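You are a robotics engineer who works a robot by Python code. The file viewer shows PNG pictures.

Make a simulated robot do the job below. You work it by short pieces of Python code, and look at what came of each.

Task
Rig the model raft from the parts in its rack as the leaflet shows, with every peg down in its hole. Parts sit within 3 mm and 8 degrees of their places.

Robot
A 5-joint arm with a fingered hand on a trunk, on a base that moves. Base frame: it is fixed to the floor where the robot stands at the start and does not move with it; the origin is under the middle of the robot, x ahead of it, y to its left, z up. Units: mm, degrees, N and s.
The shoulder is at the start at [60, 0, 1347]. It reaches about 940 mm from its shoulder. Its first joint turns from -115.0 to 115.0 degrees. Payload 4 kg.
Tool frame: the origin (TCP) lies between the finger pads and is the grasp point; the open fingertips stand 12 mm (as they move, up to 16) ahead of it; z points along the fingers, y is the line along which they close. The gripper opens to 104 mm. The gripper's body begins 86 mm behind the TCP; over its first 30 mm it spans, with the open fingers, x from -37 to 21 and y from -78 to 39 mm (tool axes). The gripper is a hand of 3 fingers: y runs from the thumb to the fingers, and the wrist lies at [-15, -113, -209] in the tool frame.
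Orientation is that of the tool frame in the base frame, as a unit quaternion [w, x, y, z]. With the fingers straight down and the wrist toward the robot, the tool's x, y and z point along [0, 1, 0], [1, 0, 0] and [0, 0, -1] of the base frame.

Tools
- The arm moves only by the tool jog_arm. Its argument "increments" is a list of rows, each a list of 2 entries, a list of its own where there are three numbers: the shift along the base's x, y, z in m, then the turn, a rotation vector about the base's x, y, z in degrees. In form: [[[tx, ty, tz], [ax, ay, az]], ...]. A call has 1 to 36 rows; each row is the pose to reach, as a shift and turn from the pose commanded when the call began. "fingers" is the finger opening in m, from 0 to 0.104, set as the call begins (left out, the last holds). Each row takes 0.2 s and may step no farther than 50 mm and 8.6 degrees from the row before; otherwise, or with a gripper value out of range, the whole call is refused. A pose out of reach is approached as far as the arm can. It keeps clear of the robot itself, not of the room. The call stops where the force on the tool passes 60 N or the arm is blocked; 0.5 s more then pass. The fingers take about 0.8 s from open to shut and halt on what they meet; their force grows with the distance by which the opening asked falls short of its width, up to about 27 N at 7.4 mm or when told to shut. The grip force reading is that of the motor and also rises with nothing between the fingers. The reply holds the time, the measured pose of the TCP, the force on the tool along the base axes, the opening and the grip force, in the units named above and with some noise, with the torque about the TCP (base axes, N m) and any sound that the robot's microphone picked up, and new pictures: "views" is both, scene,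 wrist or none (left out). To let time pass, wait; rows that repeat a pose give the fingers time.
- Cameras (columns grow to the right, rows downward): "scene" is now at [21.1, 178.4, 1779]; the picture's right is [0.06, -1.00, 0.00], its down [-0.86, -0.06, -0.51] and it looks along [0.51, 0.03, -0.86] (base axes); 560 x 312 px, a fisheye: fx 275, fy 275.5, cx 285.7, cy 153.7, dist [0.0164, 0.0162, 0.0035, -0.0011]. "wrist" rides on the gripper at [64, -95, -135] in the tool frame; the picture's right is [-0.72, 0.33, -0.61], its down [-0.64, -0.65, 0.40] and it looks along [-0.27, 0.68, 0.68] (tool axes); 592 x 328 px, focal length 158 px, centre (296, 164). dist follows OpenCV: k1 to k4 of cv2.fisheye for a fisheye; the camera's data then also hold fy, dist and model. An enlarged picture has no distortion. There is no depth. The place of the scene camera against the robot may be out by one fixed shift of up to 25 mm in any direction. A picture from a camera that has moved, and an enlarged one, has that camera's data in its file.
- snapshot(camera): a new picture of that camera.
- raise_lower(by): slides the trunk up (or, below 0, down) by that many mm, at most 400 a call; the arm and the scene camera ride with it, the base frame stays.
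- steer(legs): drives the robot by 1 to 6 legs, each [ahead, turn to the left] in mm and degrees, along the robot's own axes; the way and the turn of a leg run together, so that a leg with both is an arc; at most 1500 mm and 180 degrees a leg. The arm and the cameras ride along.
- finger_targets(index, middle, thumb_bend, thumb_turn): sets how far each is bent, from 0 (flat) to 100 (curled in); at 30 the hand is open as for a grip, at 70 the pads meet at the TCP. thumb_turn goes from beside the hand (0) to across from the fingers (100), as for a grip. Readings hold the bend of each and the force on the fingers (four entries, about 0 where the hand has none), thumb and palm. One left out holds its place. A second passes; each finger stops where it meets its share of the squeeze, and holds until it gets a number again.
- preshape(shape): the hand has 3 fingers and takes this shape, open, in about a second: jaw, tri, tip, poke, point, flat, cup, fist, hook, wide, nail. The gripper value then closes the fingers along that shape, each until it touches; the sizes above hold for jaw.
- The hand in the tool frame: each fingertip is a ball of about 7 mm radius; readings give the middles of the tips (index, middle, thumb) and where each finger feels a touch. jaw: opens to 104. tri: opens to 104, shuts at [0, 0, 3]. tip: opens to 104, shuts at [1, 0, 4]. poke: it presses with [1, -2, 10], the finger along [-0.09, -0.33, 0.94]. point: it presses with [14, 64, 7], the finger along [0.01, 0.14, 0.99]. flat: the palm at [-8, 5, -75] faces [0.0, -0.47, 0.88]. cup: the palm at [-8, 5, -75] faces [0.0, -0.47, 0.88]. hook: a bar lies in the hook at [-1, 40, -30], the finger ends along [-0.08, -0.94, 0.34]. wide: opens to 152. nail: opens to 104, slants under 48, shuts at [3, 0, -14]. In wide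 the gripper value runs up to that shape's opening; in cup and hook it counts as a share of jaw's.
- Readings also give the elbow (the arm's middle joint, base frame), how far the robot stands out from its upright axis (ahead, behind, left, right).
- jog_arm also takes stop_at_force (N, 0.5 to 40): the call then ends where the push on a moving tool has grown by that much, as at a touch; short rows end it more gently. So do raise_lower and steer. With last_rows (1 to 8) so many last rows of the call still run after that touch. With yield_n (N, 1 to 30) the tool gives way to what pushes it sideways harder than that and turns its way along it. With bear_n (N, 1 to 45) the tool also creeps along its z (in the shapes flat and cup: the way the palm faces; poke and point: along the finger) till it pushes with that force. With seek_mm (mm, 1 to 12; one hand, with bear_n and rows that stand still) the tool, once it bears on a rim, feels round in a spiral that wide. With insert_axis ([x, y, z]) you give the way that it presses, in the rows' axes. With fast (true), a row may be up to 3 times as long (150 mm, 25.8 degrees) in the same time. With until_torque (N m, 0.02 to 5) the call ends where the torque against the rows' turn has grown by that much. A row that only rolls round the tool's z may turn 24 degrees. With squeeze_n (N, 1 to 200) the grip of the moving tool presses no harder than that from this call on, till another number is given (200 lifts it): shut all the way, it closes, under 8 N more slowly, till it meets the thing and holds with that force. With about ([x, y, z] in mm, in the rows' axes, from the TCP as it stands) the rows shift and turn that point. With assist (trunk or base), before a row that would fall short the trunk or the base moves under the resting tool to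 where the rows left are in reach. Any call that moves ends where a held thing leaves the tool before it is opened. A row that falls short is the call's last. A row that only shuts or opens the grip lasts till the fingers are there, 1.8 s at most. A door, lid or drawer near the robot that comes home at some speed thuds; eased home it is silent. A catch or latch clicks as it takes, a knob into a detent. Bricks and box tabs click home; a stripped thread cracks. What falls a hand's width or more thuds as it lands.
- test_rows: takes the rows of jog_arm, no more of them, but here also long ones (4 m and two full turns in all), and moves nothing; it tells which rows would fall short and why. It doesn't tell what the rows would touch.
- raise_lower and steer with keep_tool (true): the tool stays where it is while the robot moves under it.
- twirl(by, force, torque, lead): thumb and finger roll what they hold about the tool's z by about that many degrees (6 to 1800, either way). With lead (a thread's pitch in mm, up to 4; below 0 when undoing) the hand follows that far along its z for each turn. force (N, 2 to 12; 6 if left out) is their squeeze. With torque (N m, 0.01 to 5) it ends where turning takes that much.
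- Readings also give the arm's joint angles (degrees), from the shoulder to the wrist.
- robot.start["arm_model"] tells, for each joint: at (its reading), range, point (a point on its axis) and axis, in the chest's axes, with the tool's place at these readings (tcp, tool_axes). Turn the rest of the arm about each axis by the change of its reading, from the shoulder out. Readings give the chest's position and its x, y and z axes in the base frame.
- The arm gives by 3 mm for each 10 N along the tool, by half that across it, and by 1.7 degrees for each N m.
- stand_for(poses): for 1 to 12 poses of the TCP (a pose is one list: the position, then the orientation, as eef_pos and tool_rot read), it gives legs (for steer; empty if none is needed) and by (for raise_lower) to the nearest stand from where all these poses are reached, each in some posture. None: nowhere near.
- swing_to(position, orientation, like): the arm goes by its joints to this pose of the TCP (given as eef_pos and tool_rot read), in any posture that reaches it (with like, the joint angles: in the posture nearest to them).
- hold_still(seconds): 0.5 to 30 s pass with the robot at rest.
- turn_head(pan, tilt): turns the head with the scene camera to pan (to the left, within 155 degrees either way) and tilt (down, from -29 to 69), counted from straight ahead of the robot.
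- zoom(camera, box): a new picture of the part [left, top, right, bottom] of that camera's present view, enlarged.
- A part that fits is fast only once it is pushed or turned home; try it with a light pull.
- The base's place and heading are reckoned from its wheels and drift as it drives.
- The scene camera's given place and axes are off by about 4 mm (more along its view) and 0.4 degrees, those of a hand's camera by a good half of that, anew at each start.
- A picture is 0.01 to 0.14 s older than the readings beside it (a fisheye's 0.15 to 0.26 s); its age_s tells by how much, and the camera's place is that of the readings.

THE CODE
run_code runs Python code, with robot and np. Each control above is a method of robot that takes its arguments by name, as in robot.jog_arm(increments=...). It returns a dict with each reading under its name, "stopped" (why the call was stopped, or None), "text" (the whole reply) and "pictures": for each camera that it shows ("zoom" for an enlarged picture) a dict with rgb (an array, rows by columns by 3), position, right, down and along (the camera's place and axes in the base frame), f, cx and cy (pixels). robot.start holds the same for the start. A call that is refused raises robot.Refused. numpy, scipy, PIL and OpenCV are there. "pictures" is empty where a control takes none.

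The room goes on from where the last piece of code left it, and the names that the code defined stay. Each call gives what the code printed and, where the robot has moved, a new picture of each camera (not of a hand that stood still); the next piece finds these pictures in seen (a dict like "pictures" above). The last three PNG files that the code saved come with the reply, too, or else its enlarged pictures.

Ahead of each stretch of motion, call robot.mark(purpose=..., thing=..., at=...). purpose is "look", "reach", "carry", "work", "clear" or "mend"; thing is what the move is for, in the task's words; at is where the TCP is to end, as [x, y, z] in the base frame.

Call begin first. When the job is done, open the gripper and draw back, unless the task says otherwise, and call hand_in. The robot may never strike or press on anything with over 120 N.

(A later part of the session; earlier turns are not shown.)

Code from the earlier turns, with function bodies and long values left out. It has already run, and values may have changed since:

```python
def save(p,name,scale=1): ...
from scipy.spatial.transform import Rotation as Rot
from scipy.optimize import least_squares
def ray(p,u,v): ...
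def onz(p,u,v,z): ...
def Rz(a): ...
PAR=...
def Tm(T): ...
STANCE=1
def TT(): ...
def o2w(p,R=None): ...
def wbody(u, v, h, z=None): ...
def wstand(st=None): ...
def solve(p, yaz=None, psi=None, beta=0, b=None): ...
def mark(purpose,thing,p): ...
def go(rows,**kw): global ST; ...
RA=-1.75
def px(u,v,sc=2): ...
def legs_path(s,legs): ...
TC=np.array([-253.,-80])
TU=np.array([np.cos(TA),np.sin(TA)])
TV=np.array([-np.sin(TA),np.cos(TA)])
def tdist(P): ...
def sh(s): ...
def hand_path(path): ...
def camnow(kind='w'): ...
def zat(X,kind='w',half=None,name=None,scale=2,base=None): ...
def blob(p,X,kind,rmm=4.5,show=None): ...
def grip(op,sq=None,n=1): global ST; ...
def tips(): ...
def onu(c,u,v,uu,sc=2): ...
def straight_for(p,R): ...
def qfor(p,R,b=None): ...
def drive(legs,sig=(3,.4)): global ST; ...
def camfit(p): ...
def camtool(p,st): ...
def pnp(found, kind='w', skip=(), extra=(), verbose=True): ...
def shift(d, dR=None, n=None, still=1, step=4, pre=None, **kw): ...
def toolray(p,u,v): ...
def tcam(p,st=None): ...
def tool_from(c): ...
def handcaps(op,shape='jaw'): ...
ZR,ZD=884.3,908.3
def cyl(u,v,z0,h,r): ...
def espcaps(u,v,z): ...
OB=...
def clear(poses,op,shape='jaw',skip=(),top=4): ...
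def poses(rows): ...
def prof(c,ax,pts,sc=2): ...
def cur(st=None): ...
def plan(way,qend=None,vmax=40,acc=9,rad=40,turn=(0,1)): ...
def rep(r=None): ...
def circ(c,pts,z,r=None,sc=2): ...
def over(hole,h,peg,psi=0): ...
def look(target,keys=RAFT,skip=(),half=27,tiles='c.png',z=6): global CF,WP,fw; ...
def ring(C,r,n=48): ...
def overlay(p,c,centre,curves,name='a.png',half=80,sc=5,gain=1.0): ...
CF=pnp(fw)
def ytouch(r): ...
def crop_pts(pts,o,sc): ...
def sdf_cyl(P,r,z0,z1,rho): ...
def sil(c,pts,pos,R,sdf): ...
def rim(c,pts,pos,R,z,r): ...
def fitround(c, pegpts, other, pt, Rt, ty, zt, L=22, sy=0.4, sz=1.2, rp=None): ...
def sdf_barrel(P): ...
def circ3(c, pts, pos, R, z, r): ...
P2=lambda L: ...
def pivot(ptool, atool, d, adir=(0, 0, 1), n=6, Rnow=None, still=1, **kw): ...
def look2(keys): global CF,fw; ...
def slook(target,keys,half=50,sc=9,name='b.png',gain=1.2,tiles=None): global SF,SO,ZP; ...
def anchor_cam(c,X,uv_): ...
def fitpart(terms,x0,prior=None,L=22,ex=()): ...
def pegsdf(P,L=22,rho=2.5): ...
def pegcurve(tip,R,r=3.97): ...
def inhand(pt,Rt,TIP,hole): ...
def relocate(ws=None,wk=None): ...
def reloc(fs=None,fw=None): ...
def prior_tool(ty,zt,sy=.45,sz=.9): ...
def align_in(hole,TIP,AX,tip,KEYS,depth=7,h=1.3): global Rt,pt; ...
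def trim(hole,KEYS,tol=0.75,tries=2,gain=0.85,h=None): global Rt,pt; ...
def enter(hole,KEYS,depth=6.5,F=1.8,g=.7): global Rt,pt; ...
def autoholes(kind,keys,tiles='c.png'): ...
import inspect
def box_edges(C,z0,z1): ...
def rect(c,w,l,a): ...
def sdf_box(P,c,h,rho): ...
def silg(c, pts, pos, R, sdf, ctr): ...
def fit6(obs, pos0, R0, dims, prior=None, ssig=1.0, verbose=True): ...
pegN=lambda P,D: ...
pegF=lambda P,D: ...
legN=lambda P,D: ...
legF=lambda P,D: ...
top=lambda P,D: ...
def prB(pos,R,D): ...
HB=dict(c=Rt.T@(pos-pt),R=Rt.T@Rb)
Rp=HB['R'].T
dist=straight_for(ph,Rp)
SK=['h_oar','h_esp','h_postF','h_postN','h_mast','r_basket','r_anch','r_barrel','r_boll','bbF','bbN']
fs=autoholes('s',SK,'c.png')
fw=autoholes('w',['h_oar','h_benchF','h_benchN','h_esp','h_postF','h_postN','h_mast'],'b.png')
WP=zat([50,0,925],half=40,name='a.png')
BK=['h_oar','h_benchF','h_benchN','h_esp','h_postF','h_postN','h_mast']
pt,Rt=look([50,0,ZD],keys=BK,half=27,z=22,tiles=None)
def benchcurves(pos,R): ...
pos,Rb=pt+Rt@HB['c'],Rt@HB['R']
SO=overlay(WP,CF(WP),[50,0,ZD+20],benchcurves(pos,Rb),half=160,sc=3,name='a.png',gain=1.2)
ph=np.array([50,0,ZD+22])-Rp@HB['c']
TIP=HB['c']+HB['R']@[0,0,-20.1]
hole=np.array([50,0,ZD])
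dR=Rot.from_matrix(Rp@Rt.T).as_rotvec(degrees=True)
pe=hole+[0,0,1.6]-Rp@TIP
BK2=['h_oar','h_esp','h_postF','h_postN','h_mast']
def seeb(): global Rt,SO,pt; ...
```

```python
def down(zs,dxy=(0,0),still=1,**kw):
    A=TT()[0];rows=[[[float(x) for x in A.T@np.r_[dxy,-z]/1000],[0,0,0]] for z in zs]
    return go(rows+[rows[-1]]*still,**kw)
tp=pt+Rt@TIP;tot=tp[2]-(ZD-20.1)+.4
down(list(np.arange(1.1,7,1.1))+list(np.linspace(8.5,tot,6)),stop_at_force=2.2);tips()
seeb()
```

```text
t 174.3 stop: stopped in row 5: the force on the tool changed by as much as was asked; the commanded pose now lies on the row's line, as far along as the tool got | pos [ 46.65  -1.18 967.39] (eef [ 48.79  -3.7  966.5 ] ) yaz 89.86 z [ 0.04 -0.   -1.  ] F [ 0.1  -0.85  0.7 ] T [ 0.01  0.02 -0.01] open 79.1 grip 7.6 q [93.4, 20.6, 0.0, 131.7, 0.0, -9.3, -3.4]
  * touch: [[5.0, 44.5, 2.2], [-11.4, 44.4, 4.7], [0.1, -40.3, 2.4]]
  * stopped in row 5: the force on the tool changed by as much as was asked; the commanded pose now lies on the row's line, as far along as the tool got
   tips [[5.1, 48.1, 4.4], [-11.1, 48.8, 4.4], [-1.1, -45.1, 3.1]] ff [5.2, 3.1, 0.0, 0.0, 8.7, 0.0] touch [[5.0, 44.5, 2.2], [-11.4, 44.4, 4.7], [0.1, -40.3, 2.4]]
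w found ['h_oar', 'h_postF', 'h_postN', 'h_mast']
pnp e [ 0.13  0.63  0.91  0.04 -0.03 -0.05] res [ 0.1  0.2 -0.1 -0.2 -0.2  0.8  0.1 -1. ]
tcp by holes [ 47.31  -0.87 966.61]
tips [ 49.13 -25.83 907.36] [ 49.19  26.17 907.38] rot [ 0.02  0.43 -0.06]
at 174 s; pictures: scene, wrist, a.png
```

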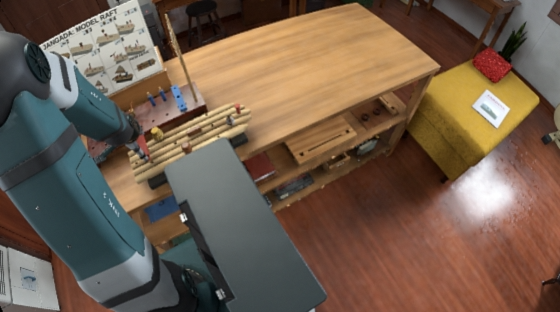

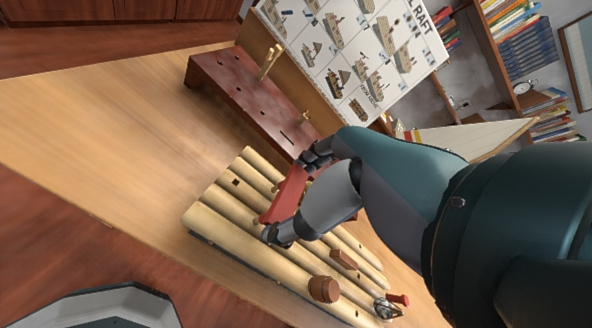

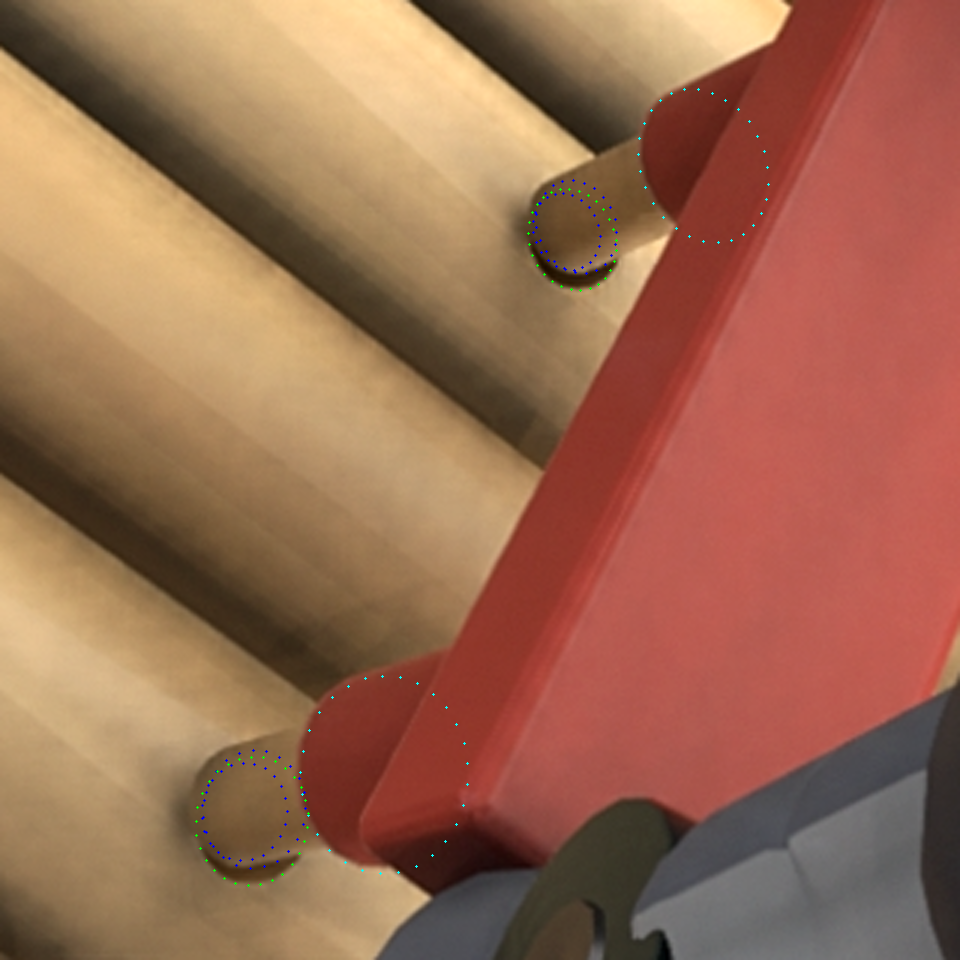

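```python
down([-.3,0,.8,1.8,2.9,4,5.1],dxy=(1.2,-.35),stop_at_force=2.2);tips()
seeb()
```

```text
t 176.0 stop: None | pos [ 47.37  -2.76 960.71] (eef [ 49.56  -4.37 960.1 ] ) yaz 89.79 z [ 0.04 -0.   -1.  ] F [-0.65  0.48 -0.4 ] T [-0.01 -0.   -0.01] open 78.0 grip 7.3 q [93.5, 21.5, 0.0, 131.7, 0.0, -10.2, -3.5]
  * touch: [[5.4, 44.8, 2.6], [-10.1, 44.2, 3.5], [-0.8, -40.1, 2.8]]
   tips [[5.8, 48.3, 3.6], [-9.7, 49.4, 2.8], [-1.5, -44.7, 3.2]] ff [5.6, 3.1, 0.1, 0.1, 8.7, 0.0] touch [[5.4, 44.8, 2.6], [-10.1, 44.2, 3.5], [-0.8, -40.1, 2.8]]
w found ['h_oar', 'h_postF', 'h_postN', 'h_mast']
pnp e [ 1.4  -0.64  1.64  0.04 -0.04 -0.05] res [ 0.2  0.1 -0.3 -0.3 -0.   0.9  0.1 -1. ]
tcp by holes [ 48.29  -0.72 960.71]
tips [ 50.14 -25.78 901.51] [ 50.26  26.22 901.43] rot [-0.08  0.37 -0.13]
at 176 s; pictures: scene, wrist, a.png
```

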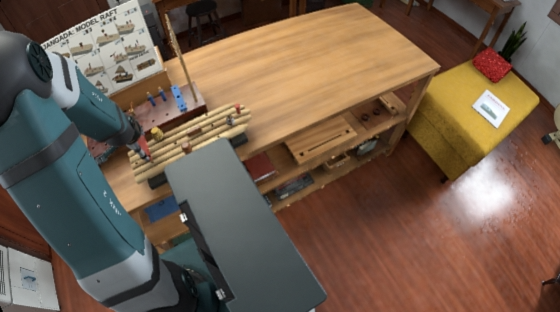

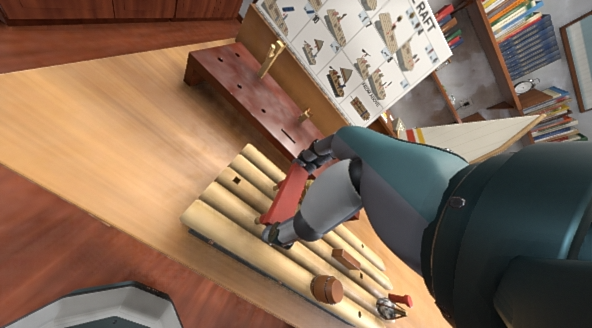

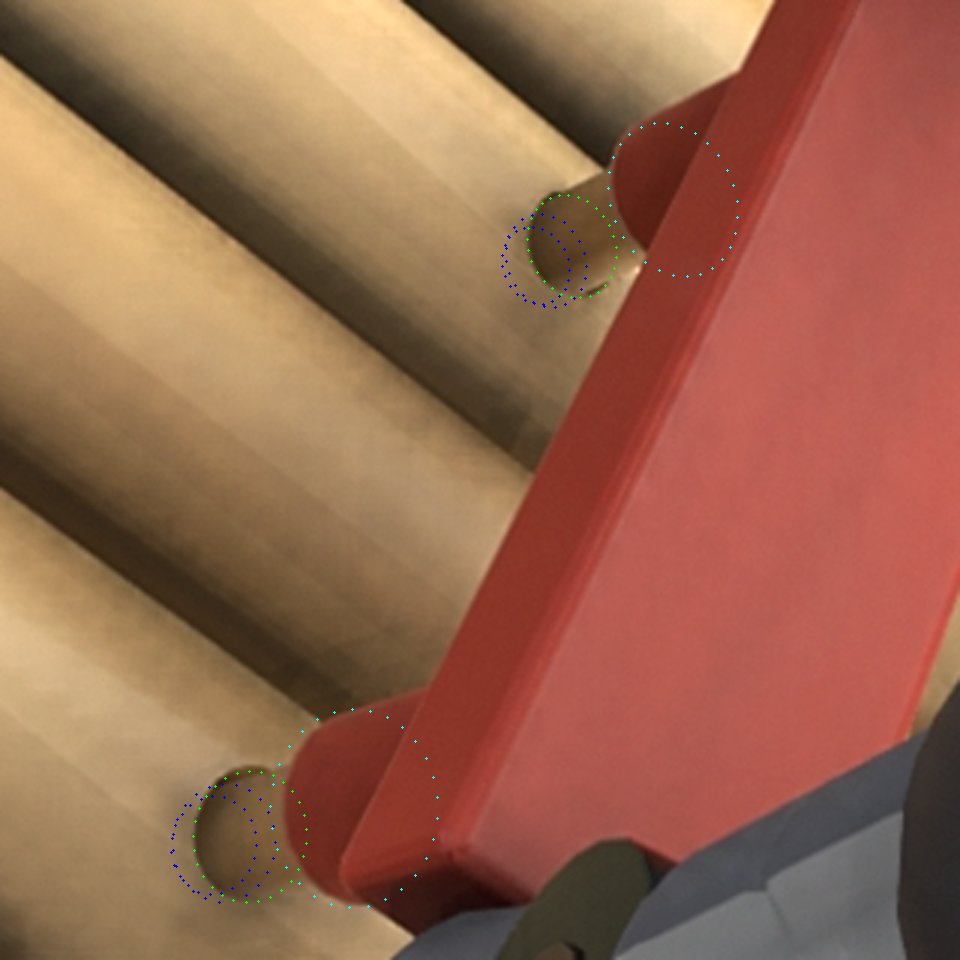

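```python
down([2,4.5,7,9.5,11.5,13,14.2,15.2],stop_at_force=2.6);tips()
seeb()
```

```text
t 178.1 stop: None | pos [ 47.54  -1.03 947.53] (eef [ 48.47  -4.9  945.7 ] ) yaz 89.78 z [ 0.04 -0.   -1.  ] F [ 0.04 -0.14  1.6 ] T [0.03 0.02 0.01] open 78.6 grip 7.9 q [93.5, 23.9, 0.0, 131.7, 0.0, -12.5, -3.5]
  * touch: [[5.7, 44.0, 2.4], [-11.2, 43.5, 3.5], [0.8, -39.8, 3.0]]
   tips [[5.8, 48.3, 3.6], [-11.7, 49.3, 3.2], [0.6, -44.7, 3.1]] ff [5.8, 2.4, 0.1, 0.0, 8.5, 0.0] touch [[5.7, 44.0, 2.4], [-11.2, 43.5, 3.5], [0.8, -39.8, 3.0]]
w found ['h_oar', 'h_postF', 'h_postN', 'h_mast']
pnp e [-0.06  0.73  1.5   0.05 -0.02 -0.02] res [ 0.2  0.2  0.  -0.3 -0.4  0.9  0.2 -1.1]
tcp by holes [ 48.28  -0.41 946.21]
tips [ 50.2  -25.49 887.02] [ 50.33  26.51 886.93] rot [-0.1   0.31 -0.15]
at 178 s; pictures: scene, wrist, a.png
```

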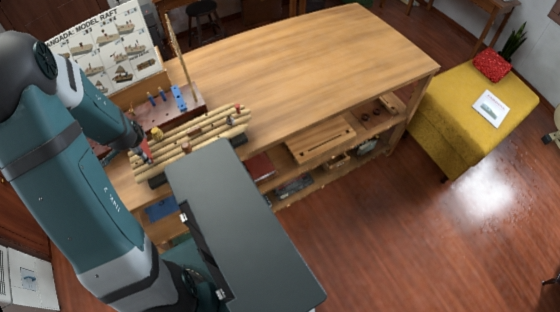

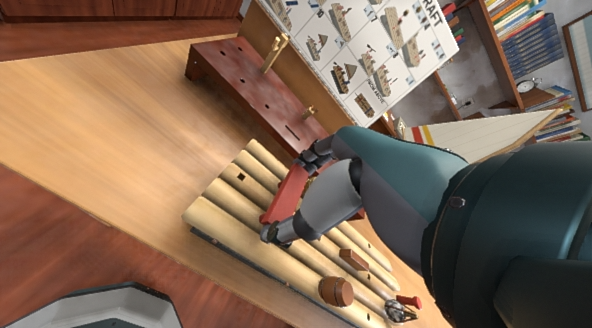

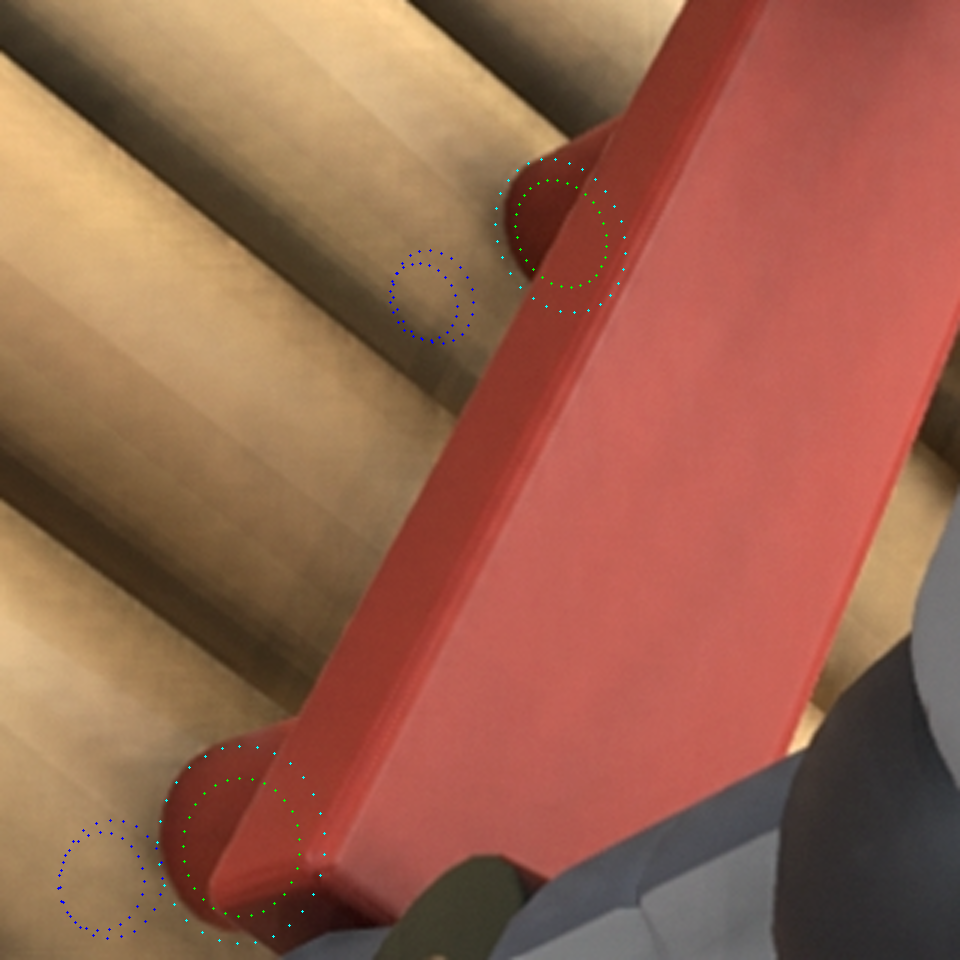

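```python
OB['red']=[((44.5,-36,943),(44.5,36,943),6),((55.5,-36,943),(55.5,36,943),6),((50,-26,910),(50,-26,940),6),((50,26,910),(50,26,940),6)]
p0=cur()[0];pe=p0+[0,0,72]
mark('clear','red bench',pe)
grip(0.098)
rows=plan([pe],None,vmax=30,acc=7);clear(poses(rows),98,top=3);go(rows)
ST=robot.preshape(shape='tri');rep();tips()
pt,Rt=look(hole,keys=BK2,half=27,z=20,tiles=None)
Rb=np.eye(3);pos=np.array([50,0,ZD])
SO=overlay(WP,CF(WP),[50,0,ZD+20],benchcurves(pos,Rb)+[(box_edges(rect([50,0],23.3,83,0),ZD+39.6,ZD+29),(255,255,0))],half=160,sc=3,name='a.png',gain=1.2)
```

```text
t 179.2 stop: None | pos [ 47.79  -1.1  947.4 ] (eef [ 48.64  -5.   945.6 ] ) yaz 89.78 z [ 0.04 -0.   -1.  ] F [ 0.26 -0.15 -0.3 ] T [-0.03  0.04 -0.03] open 97.6 grip 0.0 q [93.5, 23.9, 0.0, 131.7, 0.0, -12.5, -3.5]
tips [[5.9, 55.6, 2.9], [-10.3, 56.2, 3.9], [-0.5, -56.4, 2.9]] ff [0.1, 0.0, 0.1, 0.0, 0.0, 0.0] touch None
rows 6 ikerr 0.0 qmin [ 93.  13. 131. -12.  -4.] qmax [ 93.  23. 132.  -0.  -4.]
clear [('red', (5.1, 'index')), ('basket', (12.5, 'middle')), ('deck', (26.7, 'index'))]
t 180.8 stop: None | pos [  47.6    -1.64 1017.47] (eef [  48.47   -4.9  1015.9 ] ) yaz 89.85 z [ 0.04 -0.   -1.  ] F [-0.25 -0.66  0.3 ] T [ 0.    0.04 -0.03] open 96.7 grip 0.1 q [93.5, 13.0, 0.0, 130.9, 0.0, -0.9, -3.6]
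t 181.7 stop: None | pos [  47.6    -1.44 1017.25] (eef [  48.43   -4.76 1015.7 ] ) yaz 89.85 z [ 0.04 -0.   -1.  ] F [ 0.17  0.71 -0.9 ] T [-0.01  0.   -0.03] open 96.8 grip 0.1 q [93.5, 13.0, 0.0, 130.9, 0.0, -0.9, -3.6]
   tips [[7.9, 54.3, 3.9], [-9.4, 59.3, 3.8], [-0.1, -58.9, 1.9]] ff [0.0, 0.1, 0.0, 0.0, 0.0, 0.1] touch None
w found ['h_oar', 'h_postF', 'h_postN', 'h_mast']
pnp e [-0.03  1.07  1.2  -0.   -0.04 -0.  ] res [ 0.2  0.1 -0.3 -0.2 -0.1  0.7  0.1 -0.7]
tcp by holes [  48.56   -1.38 1016.04]
at 184 s; pictures: scene, wrist, a.png
```

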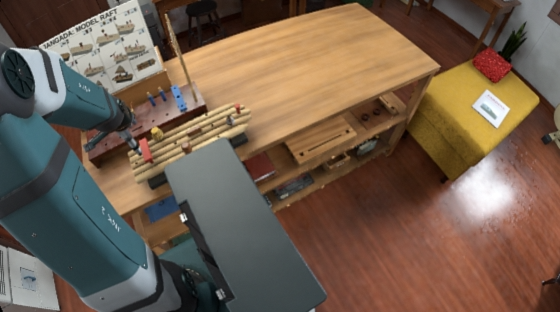

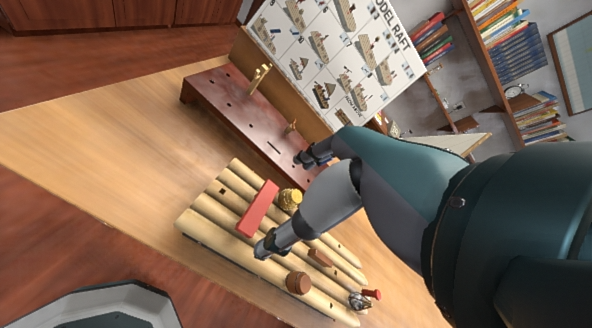

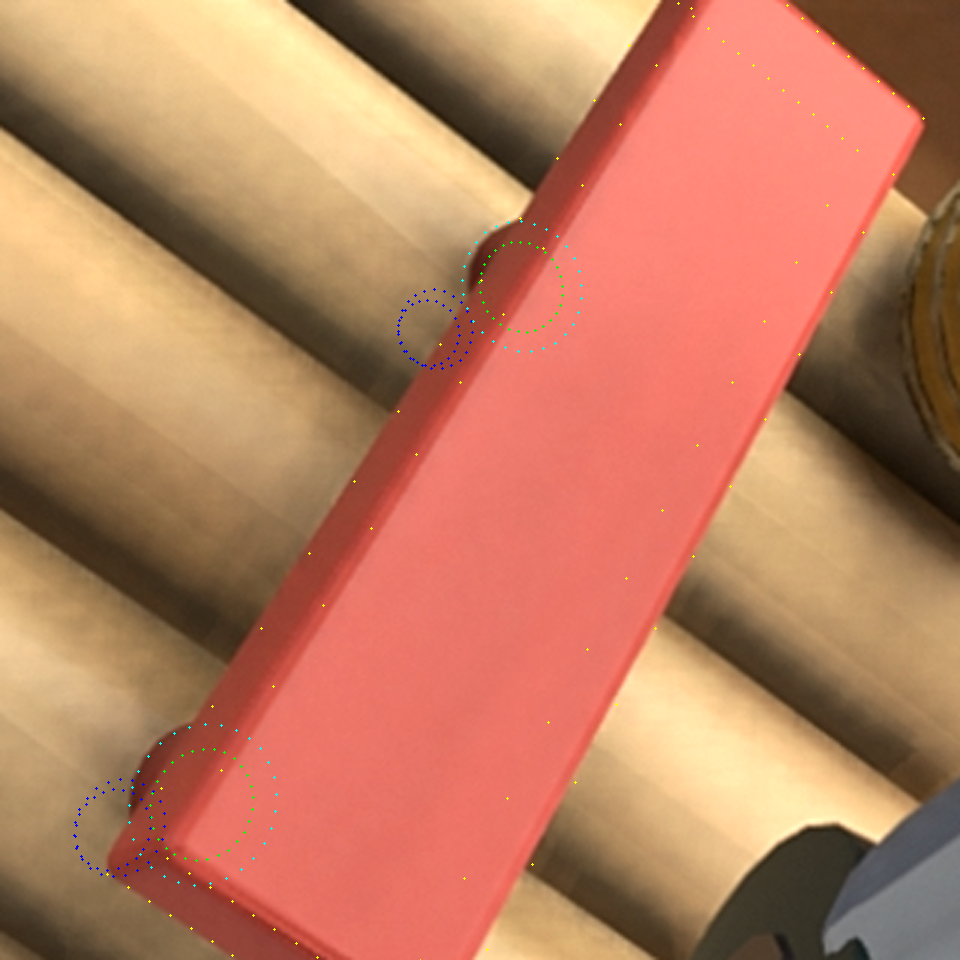

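```python
print(TC,TU,TV);s0=wstand();print(s0)
ESP=np.array([-98.5,240,ZR])
def endstate(x): return legs_path(s0,[[x[0],0],[x[1],x[2]],[x[3],0]])
def f(x):
    P=endstate(x);s=P[-1];d=ESP[:2]-sh(s)
    return np.r_[(tdist(P)[12:]-378)/3,(np.degrees(np.arctan2(d[1],d[0]))-3)*3,(s[2]-87.7)]
x=least_squares(f,[340,610,-92,200]).x;P=endstate(x);print(x,P[-1],tdist(P).min(),tdist(P).max(),sh(P[-1]))
H=hand_path(P);R0=cur()[1]
clear([(h,Rz(s[2]-s0[2])@R0) for h,s in zip(H,P)],98,'tri');print(H[::4].round())
sE=P[-1];b=wbody(*sE)
q,R,psi,e=solve(ESP+[0,0,43],yaz=RA,b=b);print('pick',q,psi,e)
for az in (3+1.75,):
    sp=sE.copy();hh=np.array([np.cos(np.radians(sp[2])),np.sin(np.radians(sp[2]))])
    t=least_squares(lambda t:np.degrees(np.arctan2(*(np.array([140,0])-sh(np.r_[sp[:2]+t[0]*hh,sp[2]]))[::-1]))-az,[-200]).x[0];sp[:2]+=t*hh
    print('place stand',t,sp,tdist(sp));b=wbody(*sp)
    print(solve([140,0,ZD+43],yaz=0,b=b)[::2],solve([140,0,ZD+43+75],yaz=0,b=b)[::2])
    print('oar',solve([32,236,ZR+24],yaz=RA,b=b)[::2])
```

```text
[-253.  -80.] [ 1.   -0.04] [0.04 1.  ]
[  97.9  -469.72  180.38]
[319.57 662.83 -93.21 197.32] [-621.51  152.83   87.16] 374.8055575279033 390.24913557728513 [-618.54  212.75]
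clear [('esp', (49.8, 'index')), ('red', (58.4, 'index')), ('basket', (59.2, 'middle')), ('deck', (96.7, 'index'))]
[[  48.   -1. 1017.]
 [ -59.   -2. 1017.]
 [-165.   -3. 1017.]
 [-272.   -4. 1017.]
 [-234.   12. 1017.]
 [-193.    6. 1017.]
 [-161.  -20. 1017.]
 [-158.   45. 1017.]
 [-154.  111. 1017.]
 [-151.  177. 1017.]]
pick [ 86.06  32.13   0.   121.01   0.   -10.2    3.58] 2.149526524770707 1.4128005805447307e-11
place stand -277.2629491100476 [-635.23 -124.1    87.16] [384.76]
(array([83.72, 64.93,  0.  , 50.42,  0.  , 27.57,  4.32]), np.float64(2.59665585844301)) (array([83.72, 59.31,  0.  , 48.72,  0.  , 34.9 ,  4.32]), np.float64(2.596499774752453))
oar (array([65.26, 57.8 ,  0.  , 75.53,  0.  ,  5.6 , 30.16]), np.float64(19.274561802229382))
at 184 s; pictures: none, as the robot has not moved
```

```python
mark('reach','forked post',ESP+[0,0,43])
drive([[320,0],[663,-93.2],[197,0]],sig=(12,1.5))
save(camnow('s'),'a.png',2);save(camnow('w'),'b.png',2)
SK=['h_oar','h_esp','h_postF','h_postN','h_mast','r_basket','r_anch','r_barrel','r_boll','bbF','bbN']
fs=autoholes('s',SK,'c.png')
```

```text
* cut short: leg 2
t 193.0 stop: None | pos [-171.22  189.66 1016.94] (eef [-171.54  186.01 1015.7 ] ) yaz -1.64 z [-0.   -0.04 -1.  ] F [0.91 0.41 0.2 ] T [-0.02 -0.02 -0.01] open 96.7 grip 0.2 q [93.6, 13.0, 0.0, 130.8, 0.0, -0.8, -3.6]
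stand [-640.67  153.29   88.98] clear [396.72]
s found []
at 198 s; pictures: scene, wrist, a.png, b.png, c.png
```

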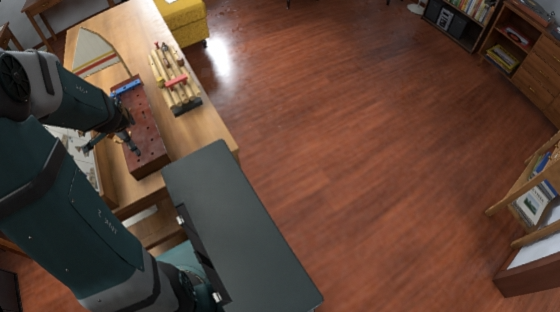

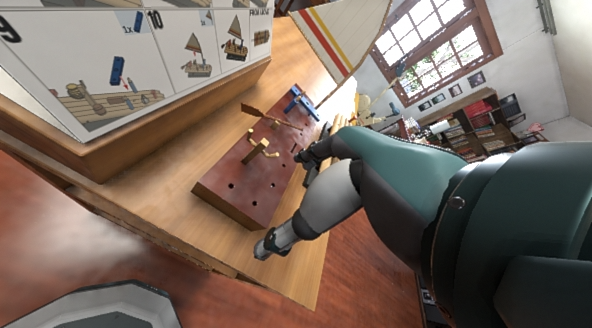

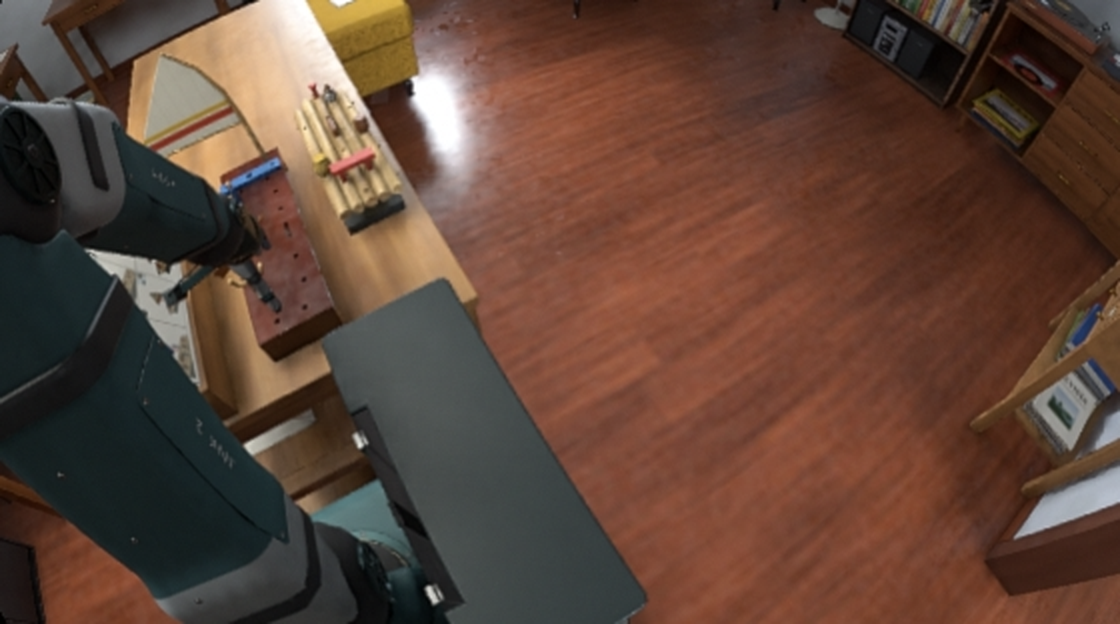

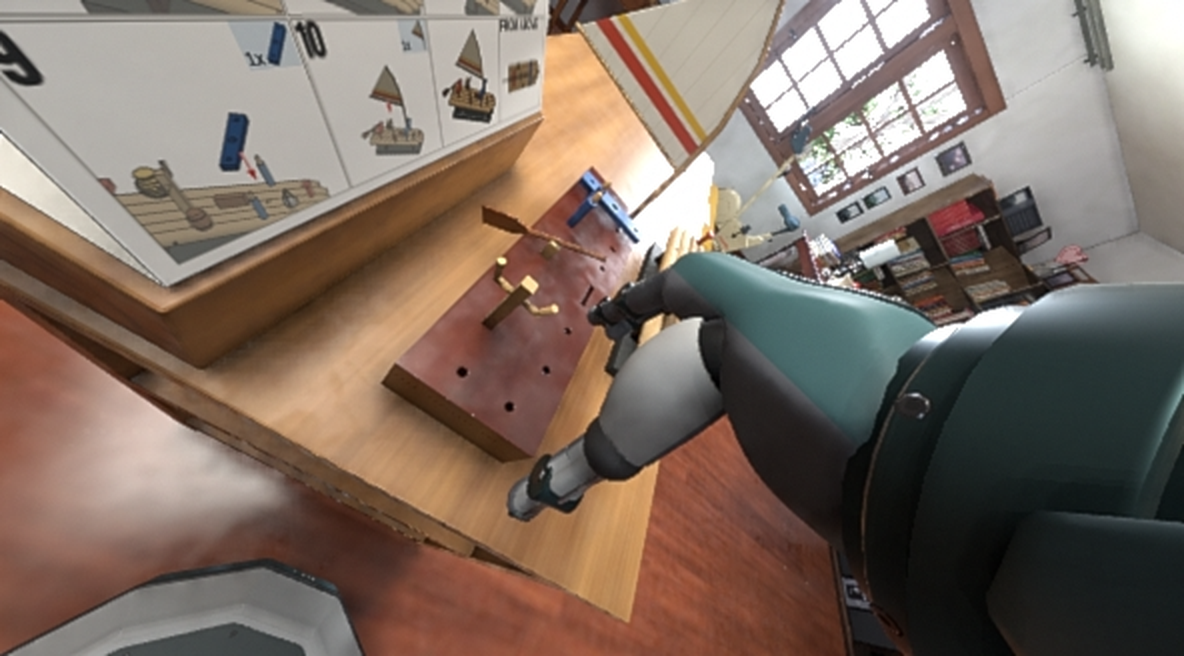

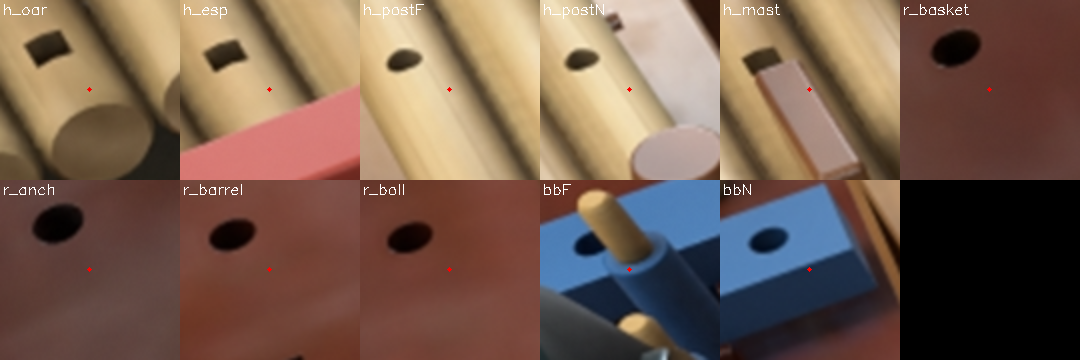

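```python
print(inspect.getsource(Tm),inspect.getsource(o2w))
PAR['T%d'%STANCE][:2]+=[-14,-2]
SK=['h_oar','h_esp','h_postF','h_postN','r_basket','r_anch','r_barrel','r_boll','bbN']
fs=autoholes('s',SK,'c.png');reloc(fs)
fw=autoholes('w',['r_basket','r_anch','r_barrel','r_boll'],'b.png')
```

```text
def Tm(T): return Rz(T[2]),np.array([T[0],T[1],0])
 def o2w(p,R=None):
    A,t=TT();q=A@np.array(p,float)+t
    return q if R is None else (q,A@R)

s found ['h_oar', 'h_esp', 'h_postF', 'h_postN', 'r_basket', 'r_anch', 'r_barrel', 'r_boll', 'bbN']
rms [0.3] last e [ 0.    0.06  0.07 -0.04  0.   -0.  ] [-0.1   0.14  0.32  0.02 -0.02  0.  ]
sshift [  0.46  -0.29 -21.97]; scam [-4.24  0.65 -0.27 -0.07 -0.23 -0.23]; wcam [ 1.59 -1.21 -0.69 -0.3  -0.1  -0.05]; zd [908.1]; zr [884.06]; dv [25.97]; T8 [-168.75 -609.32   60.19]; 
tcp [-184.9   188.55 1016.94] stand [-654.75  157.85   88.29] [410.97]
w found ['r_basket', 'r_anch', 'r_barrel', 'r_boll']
at 204 s; pictures: c.png, b.png
```

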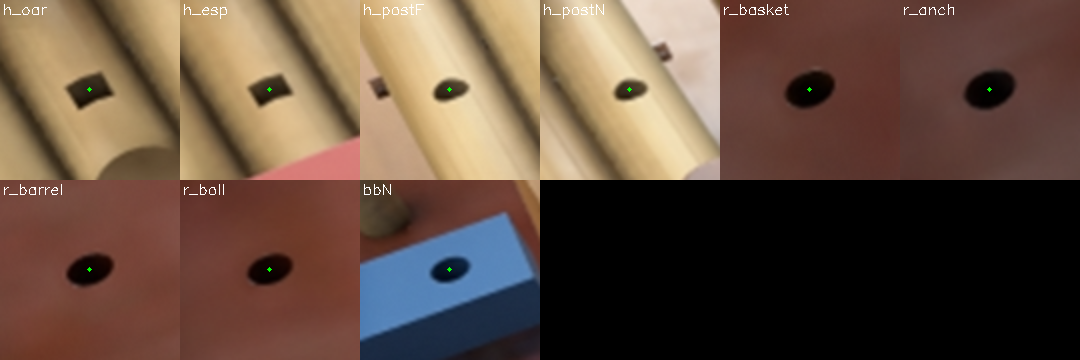

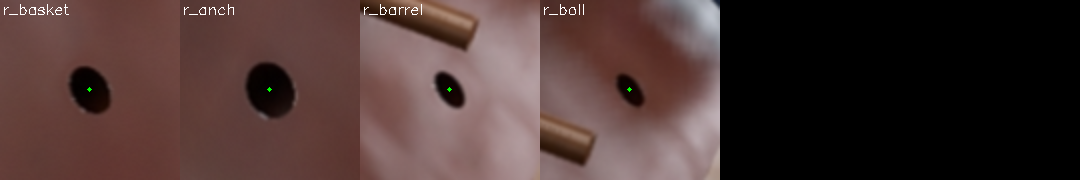

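```python
reloc(None,fw);CF=pnp(fw)
W1=zat(ESP+[0,0,45],half=30,name='a.png')
W2=zat([32,250,915],half=27,name='b.png')
for k,X in (('r_redN',[-154.9,179.7,ZR]),('r_redF',[-153.3,231.7,ZR])):
    z=zat(X);r=blob(z,X,'w',5.2);PAR[k]=onz(CF(z),*r[0],ZR);print(k,PAR[k])
```

```text
rms [0.54, 0.59] last e [-0.22 -0.53  0.09  0.05 -0.03  0.  ] [ 0.59  0.15  0.14 -0.02  0.12  0.02]
sshift [  0.46  -0.29 -21.97]; scam [-4.24  0.65 -0.27 -0.07 -0.23 -0.23]; wcam [ 1.59 -1.21 -0.69 -0.3  -0.1  -0.05]; zd [908.1]; zr [884.06]; dv [25.97]; T8 [-166.56 -606.79   60.23]; 
tcp [-183.29  191.07 1016.94] stand [-653.12  160.03   88.33] [409.43]
pnp e [-0.39 -1.18  1.24 -0.01 -0.03  0.  ] res [ 0.2 -0.2 -0.  -0.  -0.4 -0.2  0.2  0.4]
r_redN [-155.07  179.9   884.3 ]
r_redF [-153.66  231.79  884.3 ]
at 209 s; pictures: a.png, b.png
```

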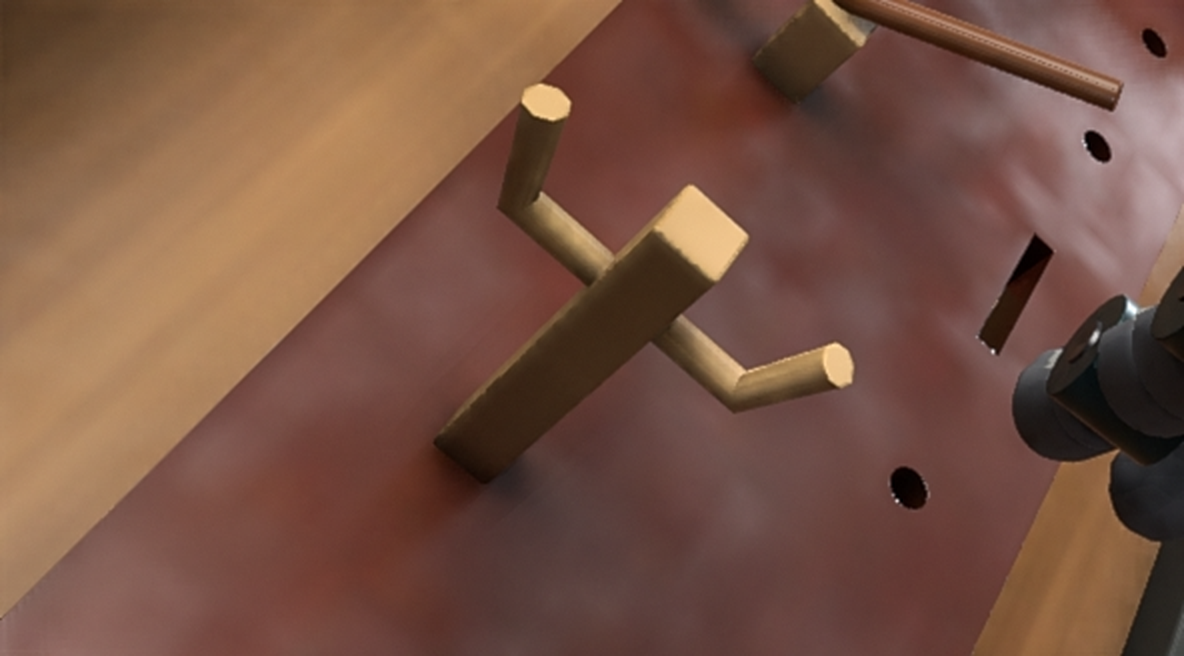

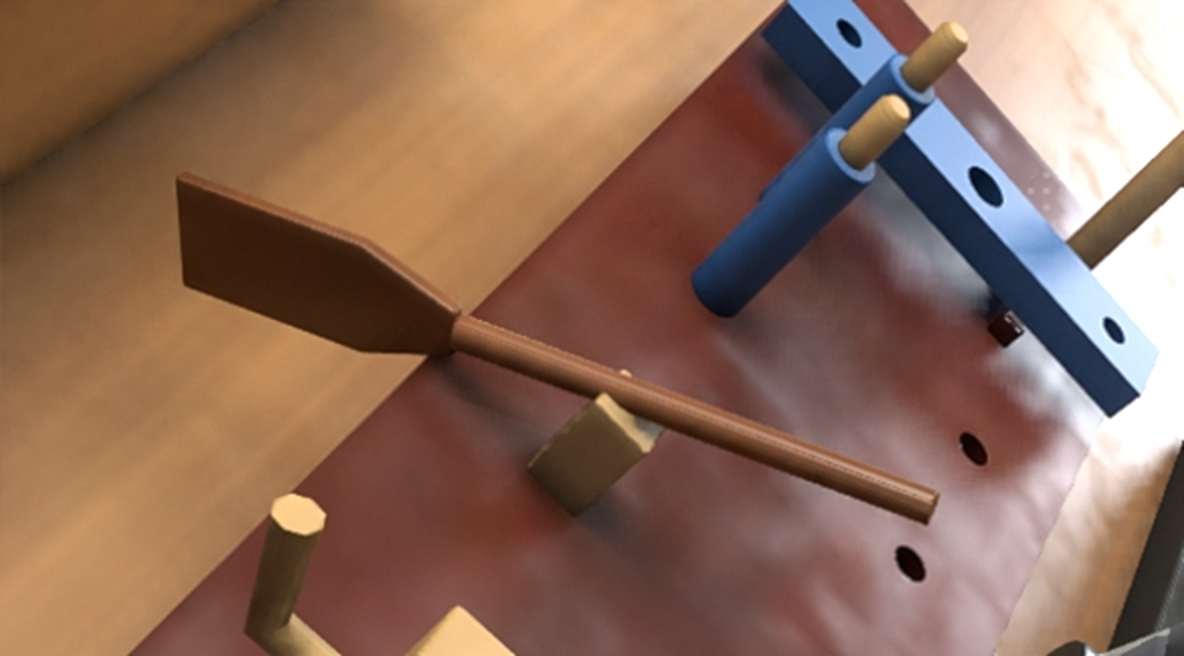

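```python
c1=CF(W1)
post=lambda P,D:sdf_box(P,[0,0,D['H']/2],[D['w']/2,D['w']/2,D['H']/2],.7)
obs=[(c1,P2([(440,437),(520,355),(580,293),(620,250),(688,187),(700,191),(745,235),(740,252),(712,285),(640,347),(560,416),(495,478),(445,453),(480,480)]),post,[0,0,40],.2,0)]
pos,Re,D=fit6(obs,ESP,Rz(RA),dict(H=(78.3,.7),w=(12,.4)),lambda p,R,D:np.r_[(p[2]-ZR)/.1,R[:2,2]/.008])
for nm,a in (('tipF',(546,102)),('tipN',(838,366)),('elF',(518,204)),('elN',(738,392))):
    o,d=ray(c1,*px(*a));o=Re.T@(o-pos);d=Re.T@d;print(nm,o-d*o[0]/d[0])
c2=CF(W2)
for nm,a in (('baseF',(528,466)),('baseN',(574,514))): print(nm,onz(c2,*px(*a),ZR))
for nm,a in (('topF',(603,394)),('topN',(649,446))): print(nm,onu(c2,*a,25.8))
for nm,a in (('hand',(933,506)),('neck',(456,333)),('mid',(640,402)),('bl1',(180,175)),('bl2',(185,285)),('bl3',(362,240)),('bl4',(368,351))): print(nm,onu(c2,*a,32))
```

```text
pos [-98.08 238.72 884.3 ] rot [-0.42  0.3  -3.2 ] sd [0.23 0.15 0.1  0.17 0.4  1.22] scene off [-0. -0.  0.] {'H': np.float64(78.94), 'w': np.float64(11.63)}
    [-0.23 -0.27  0.05  0.41 -0.03  0.11 -0.06  0.17  0.15 -0.12 -0.45  0.01  0.2  -0.11]
    prior [0.  0.7 0.9]
tipF [ 0.   28.06 76.31]
tipN [  0.   -28.    77.56]
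elF [ 0.   21.73 55.66]
elN [  0.   -21.61  57.61]
baseF [ 26.75 242.37 884.3 ]
baseN [ 25.52 229.44 884.3 ]
topF [ 25.8  241.91 911.66]
topN [ 25.8  228.93 910.24]
hand [ 32.   183.15 942.81]
neck [ 32.   269.32 892.39]
mid [ 32.   235.45 911.63]
bl1 [ 32.   326.05 873.83]
bl2 [ 32.   314.39 852.68]
bl3 [ 32.   293.14 893.24]
bl4 [ 32.   279.7  873.16]
at 209 s; pictures: none, as the robot has not moved
```

```python
ESP=np.array([-98.2,238.8,ZR]);OB['esp']=espcaps(*ESP)
q,Rg,psi,e=solve(ESP+[0,0,43],yaz=-2.1);print(q,psi)
pg=ESP+[0,0,39.6]-Rg@[0,-.5,3.5];p1=pg+[0,0,14]
q,R,psi,e=solve(p1,yaz=-2.1)
mark('reach','forked post',pg)
rows=plan([np.r_[pg[:2],1012],p1],q,vmax=28,acc=7,rad=35,turn=(0,.6))
clear(poses(rows),40,'tri')
go(rows+[rows[-1]],fingers=0.038);tips()
EK=['r_redN','r_redF','r_anch','r_basket','r_barrel','r_boll']
pt,Rt=look(ESP,keys=EK,half=36,z=35);print(pt-p1)
```

```text
[ 88.15  35.49   0.   114.19   0.    -6.71   2.89] 1.7345380770918049
rows 9 ikerr 0.0 qmin [ 88.  14. 115.  -5.  -4.] qmax [ 93.  33. 130.   2.   3.]
clear [('esp', (10.0, 'thumb')), ('rack', (44.8, 'middle')), ('oar', (85.4, 'middle')), ('table', (109.1, 'middle'))]
t 211.3 stop: None | pos [-96.13 239.38 941.87] (eef [-98.67 237.09 941.2 ] ) yaz -2.16 z [-0.    0.03 -1.  ] F [ 0.16  0.48 -0.1 ] T [ 0.02  0.02 -0.03] open 37.6 grip 0.1 q [88.2, 33.3, 0.0, 114.9, 0.0, -5.0, 2.9]
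   tips [[9.8, 26.0, 3.6], [-9.3, 26.3, 3.6], [0.3, -26.7, 2.7]] ff [0.0, 0.0, 0.1, 0.0, 0.0, 0.0] touch None
w found ['r_redN', 'r_redF']
pnp e [-0.52  0.64  0.47  0.01 -0.02 -0.02] res [-0.  -0.2 -0.   0.2]
tcp by holes [-96.4  239.31 940.95]
[ 1.31  0.64 -0.45]
at 211 s; pictures: scene, wrist, c.png, a.png
```

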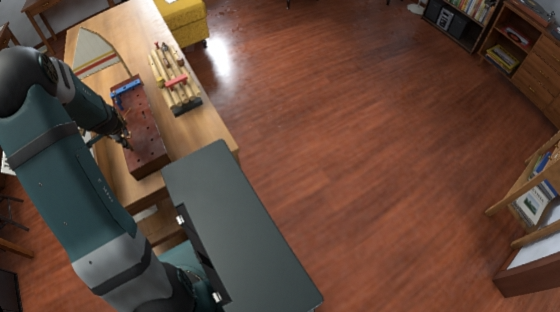

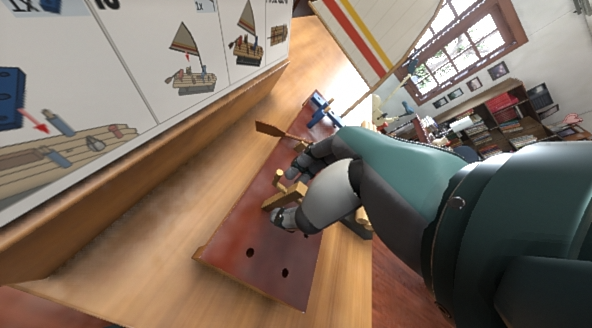

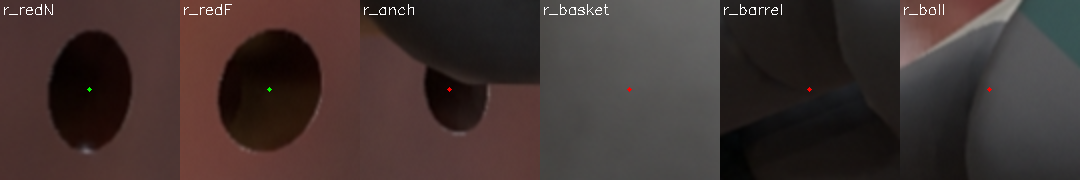

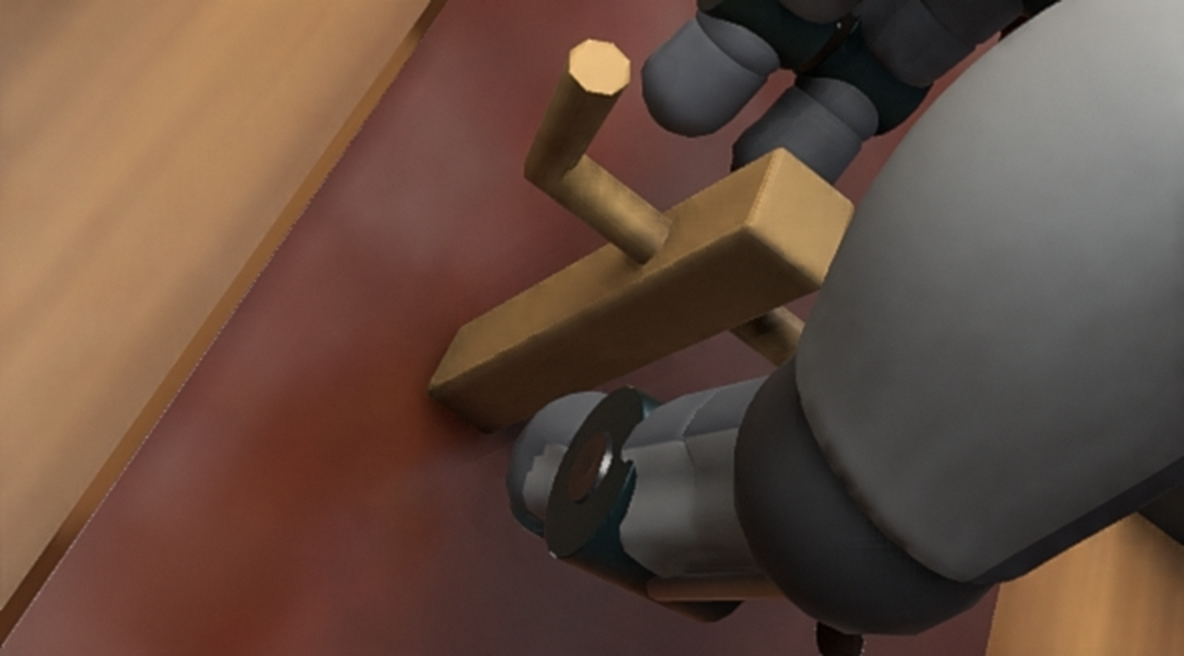

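```python
c2=CF(WP)
obs=[obs[0],(c2,P2([(458,331),(530,289),(608,244),(670,210),(773,151),(790,152),(848,200),(815,291),(730,329),(600,386),(495,430),(480,431),(435,400),(432,380),(450,345)]),post,[0,0,40],.2,0)]
pos,Re,D=fit6(obs,ESP,Rz(RA),dict(H=(78.5,.7),w=(12,.4)),lambda p,R,D:np.r_[(p[2]-ZR)/.1,R[:2,2]/.012])
yawE=np.degrees(np.arctan2(Re[1,0],Re[0,0]))
pg=pos+Re@[0,0,39.8]-Rt@[0.2,-.3,3.4];d=pg-pt;print(d)
shift(d,pre=[np.r_[d[:2],-5]],n=3,still=1,stop_at_force=3)
pt,Rt=look(ESP,keys=EK[:3],half=36,z=35,tiles=None);print(pt-pg)
```

```text
pos [-98.21 239.02 884.3 ] rot [-0.21 -0.28 -2.41] sd [0.14 0.11 0.1  0.13 0.24 0.9 ] scene off [0. 0. 0.] {'H': np.float64(79.93), 'w': np.float64(11.69)}
    [-0.5  -0.57 -0.15  0.28 -0.07  0.06 -0.18  0.04 -0.08 -0.23 -0.42  0.17 -0.01 -0.25]
    [ 0.25  0.03  0.09 -0.05 -0.02  0.14  0.1   0.11  0.17  0.13 -0.16  0.08  0.16 -0.03  0.24]
    prior [ 0.  -0.4  0.3]
[ -1.72  -0.45 -13.46]
t 212.3 stop: None | pos [-100.19  237.31  927.09] (eef [-100.28  235.48  925.9 ] ) yaz -2.20 z [-0.    0.03 -1.  ] F [0.16 0.48 0.7 ] T [ 0.    0.01 -0.01] open 37.6 grip 0.1 q [88.4, 35.0, 0.0, 115.1, 0.0, -7.0, 2.8]
w found ['r_redN', 'r_redF']
pnp e [-0.1  -1.49  1.52  0.04 -0.01 -0.01] res [ 0.  -0.1 -0.   0.1]
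tcp by holes [-98.1  237.93 926.63]
[ 0.01 -0.93 -0.87]
at 212 s; pictures: scene, wrist, a.png
```

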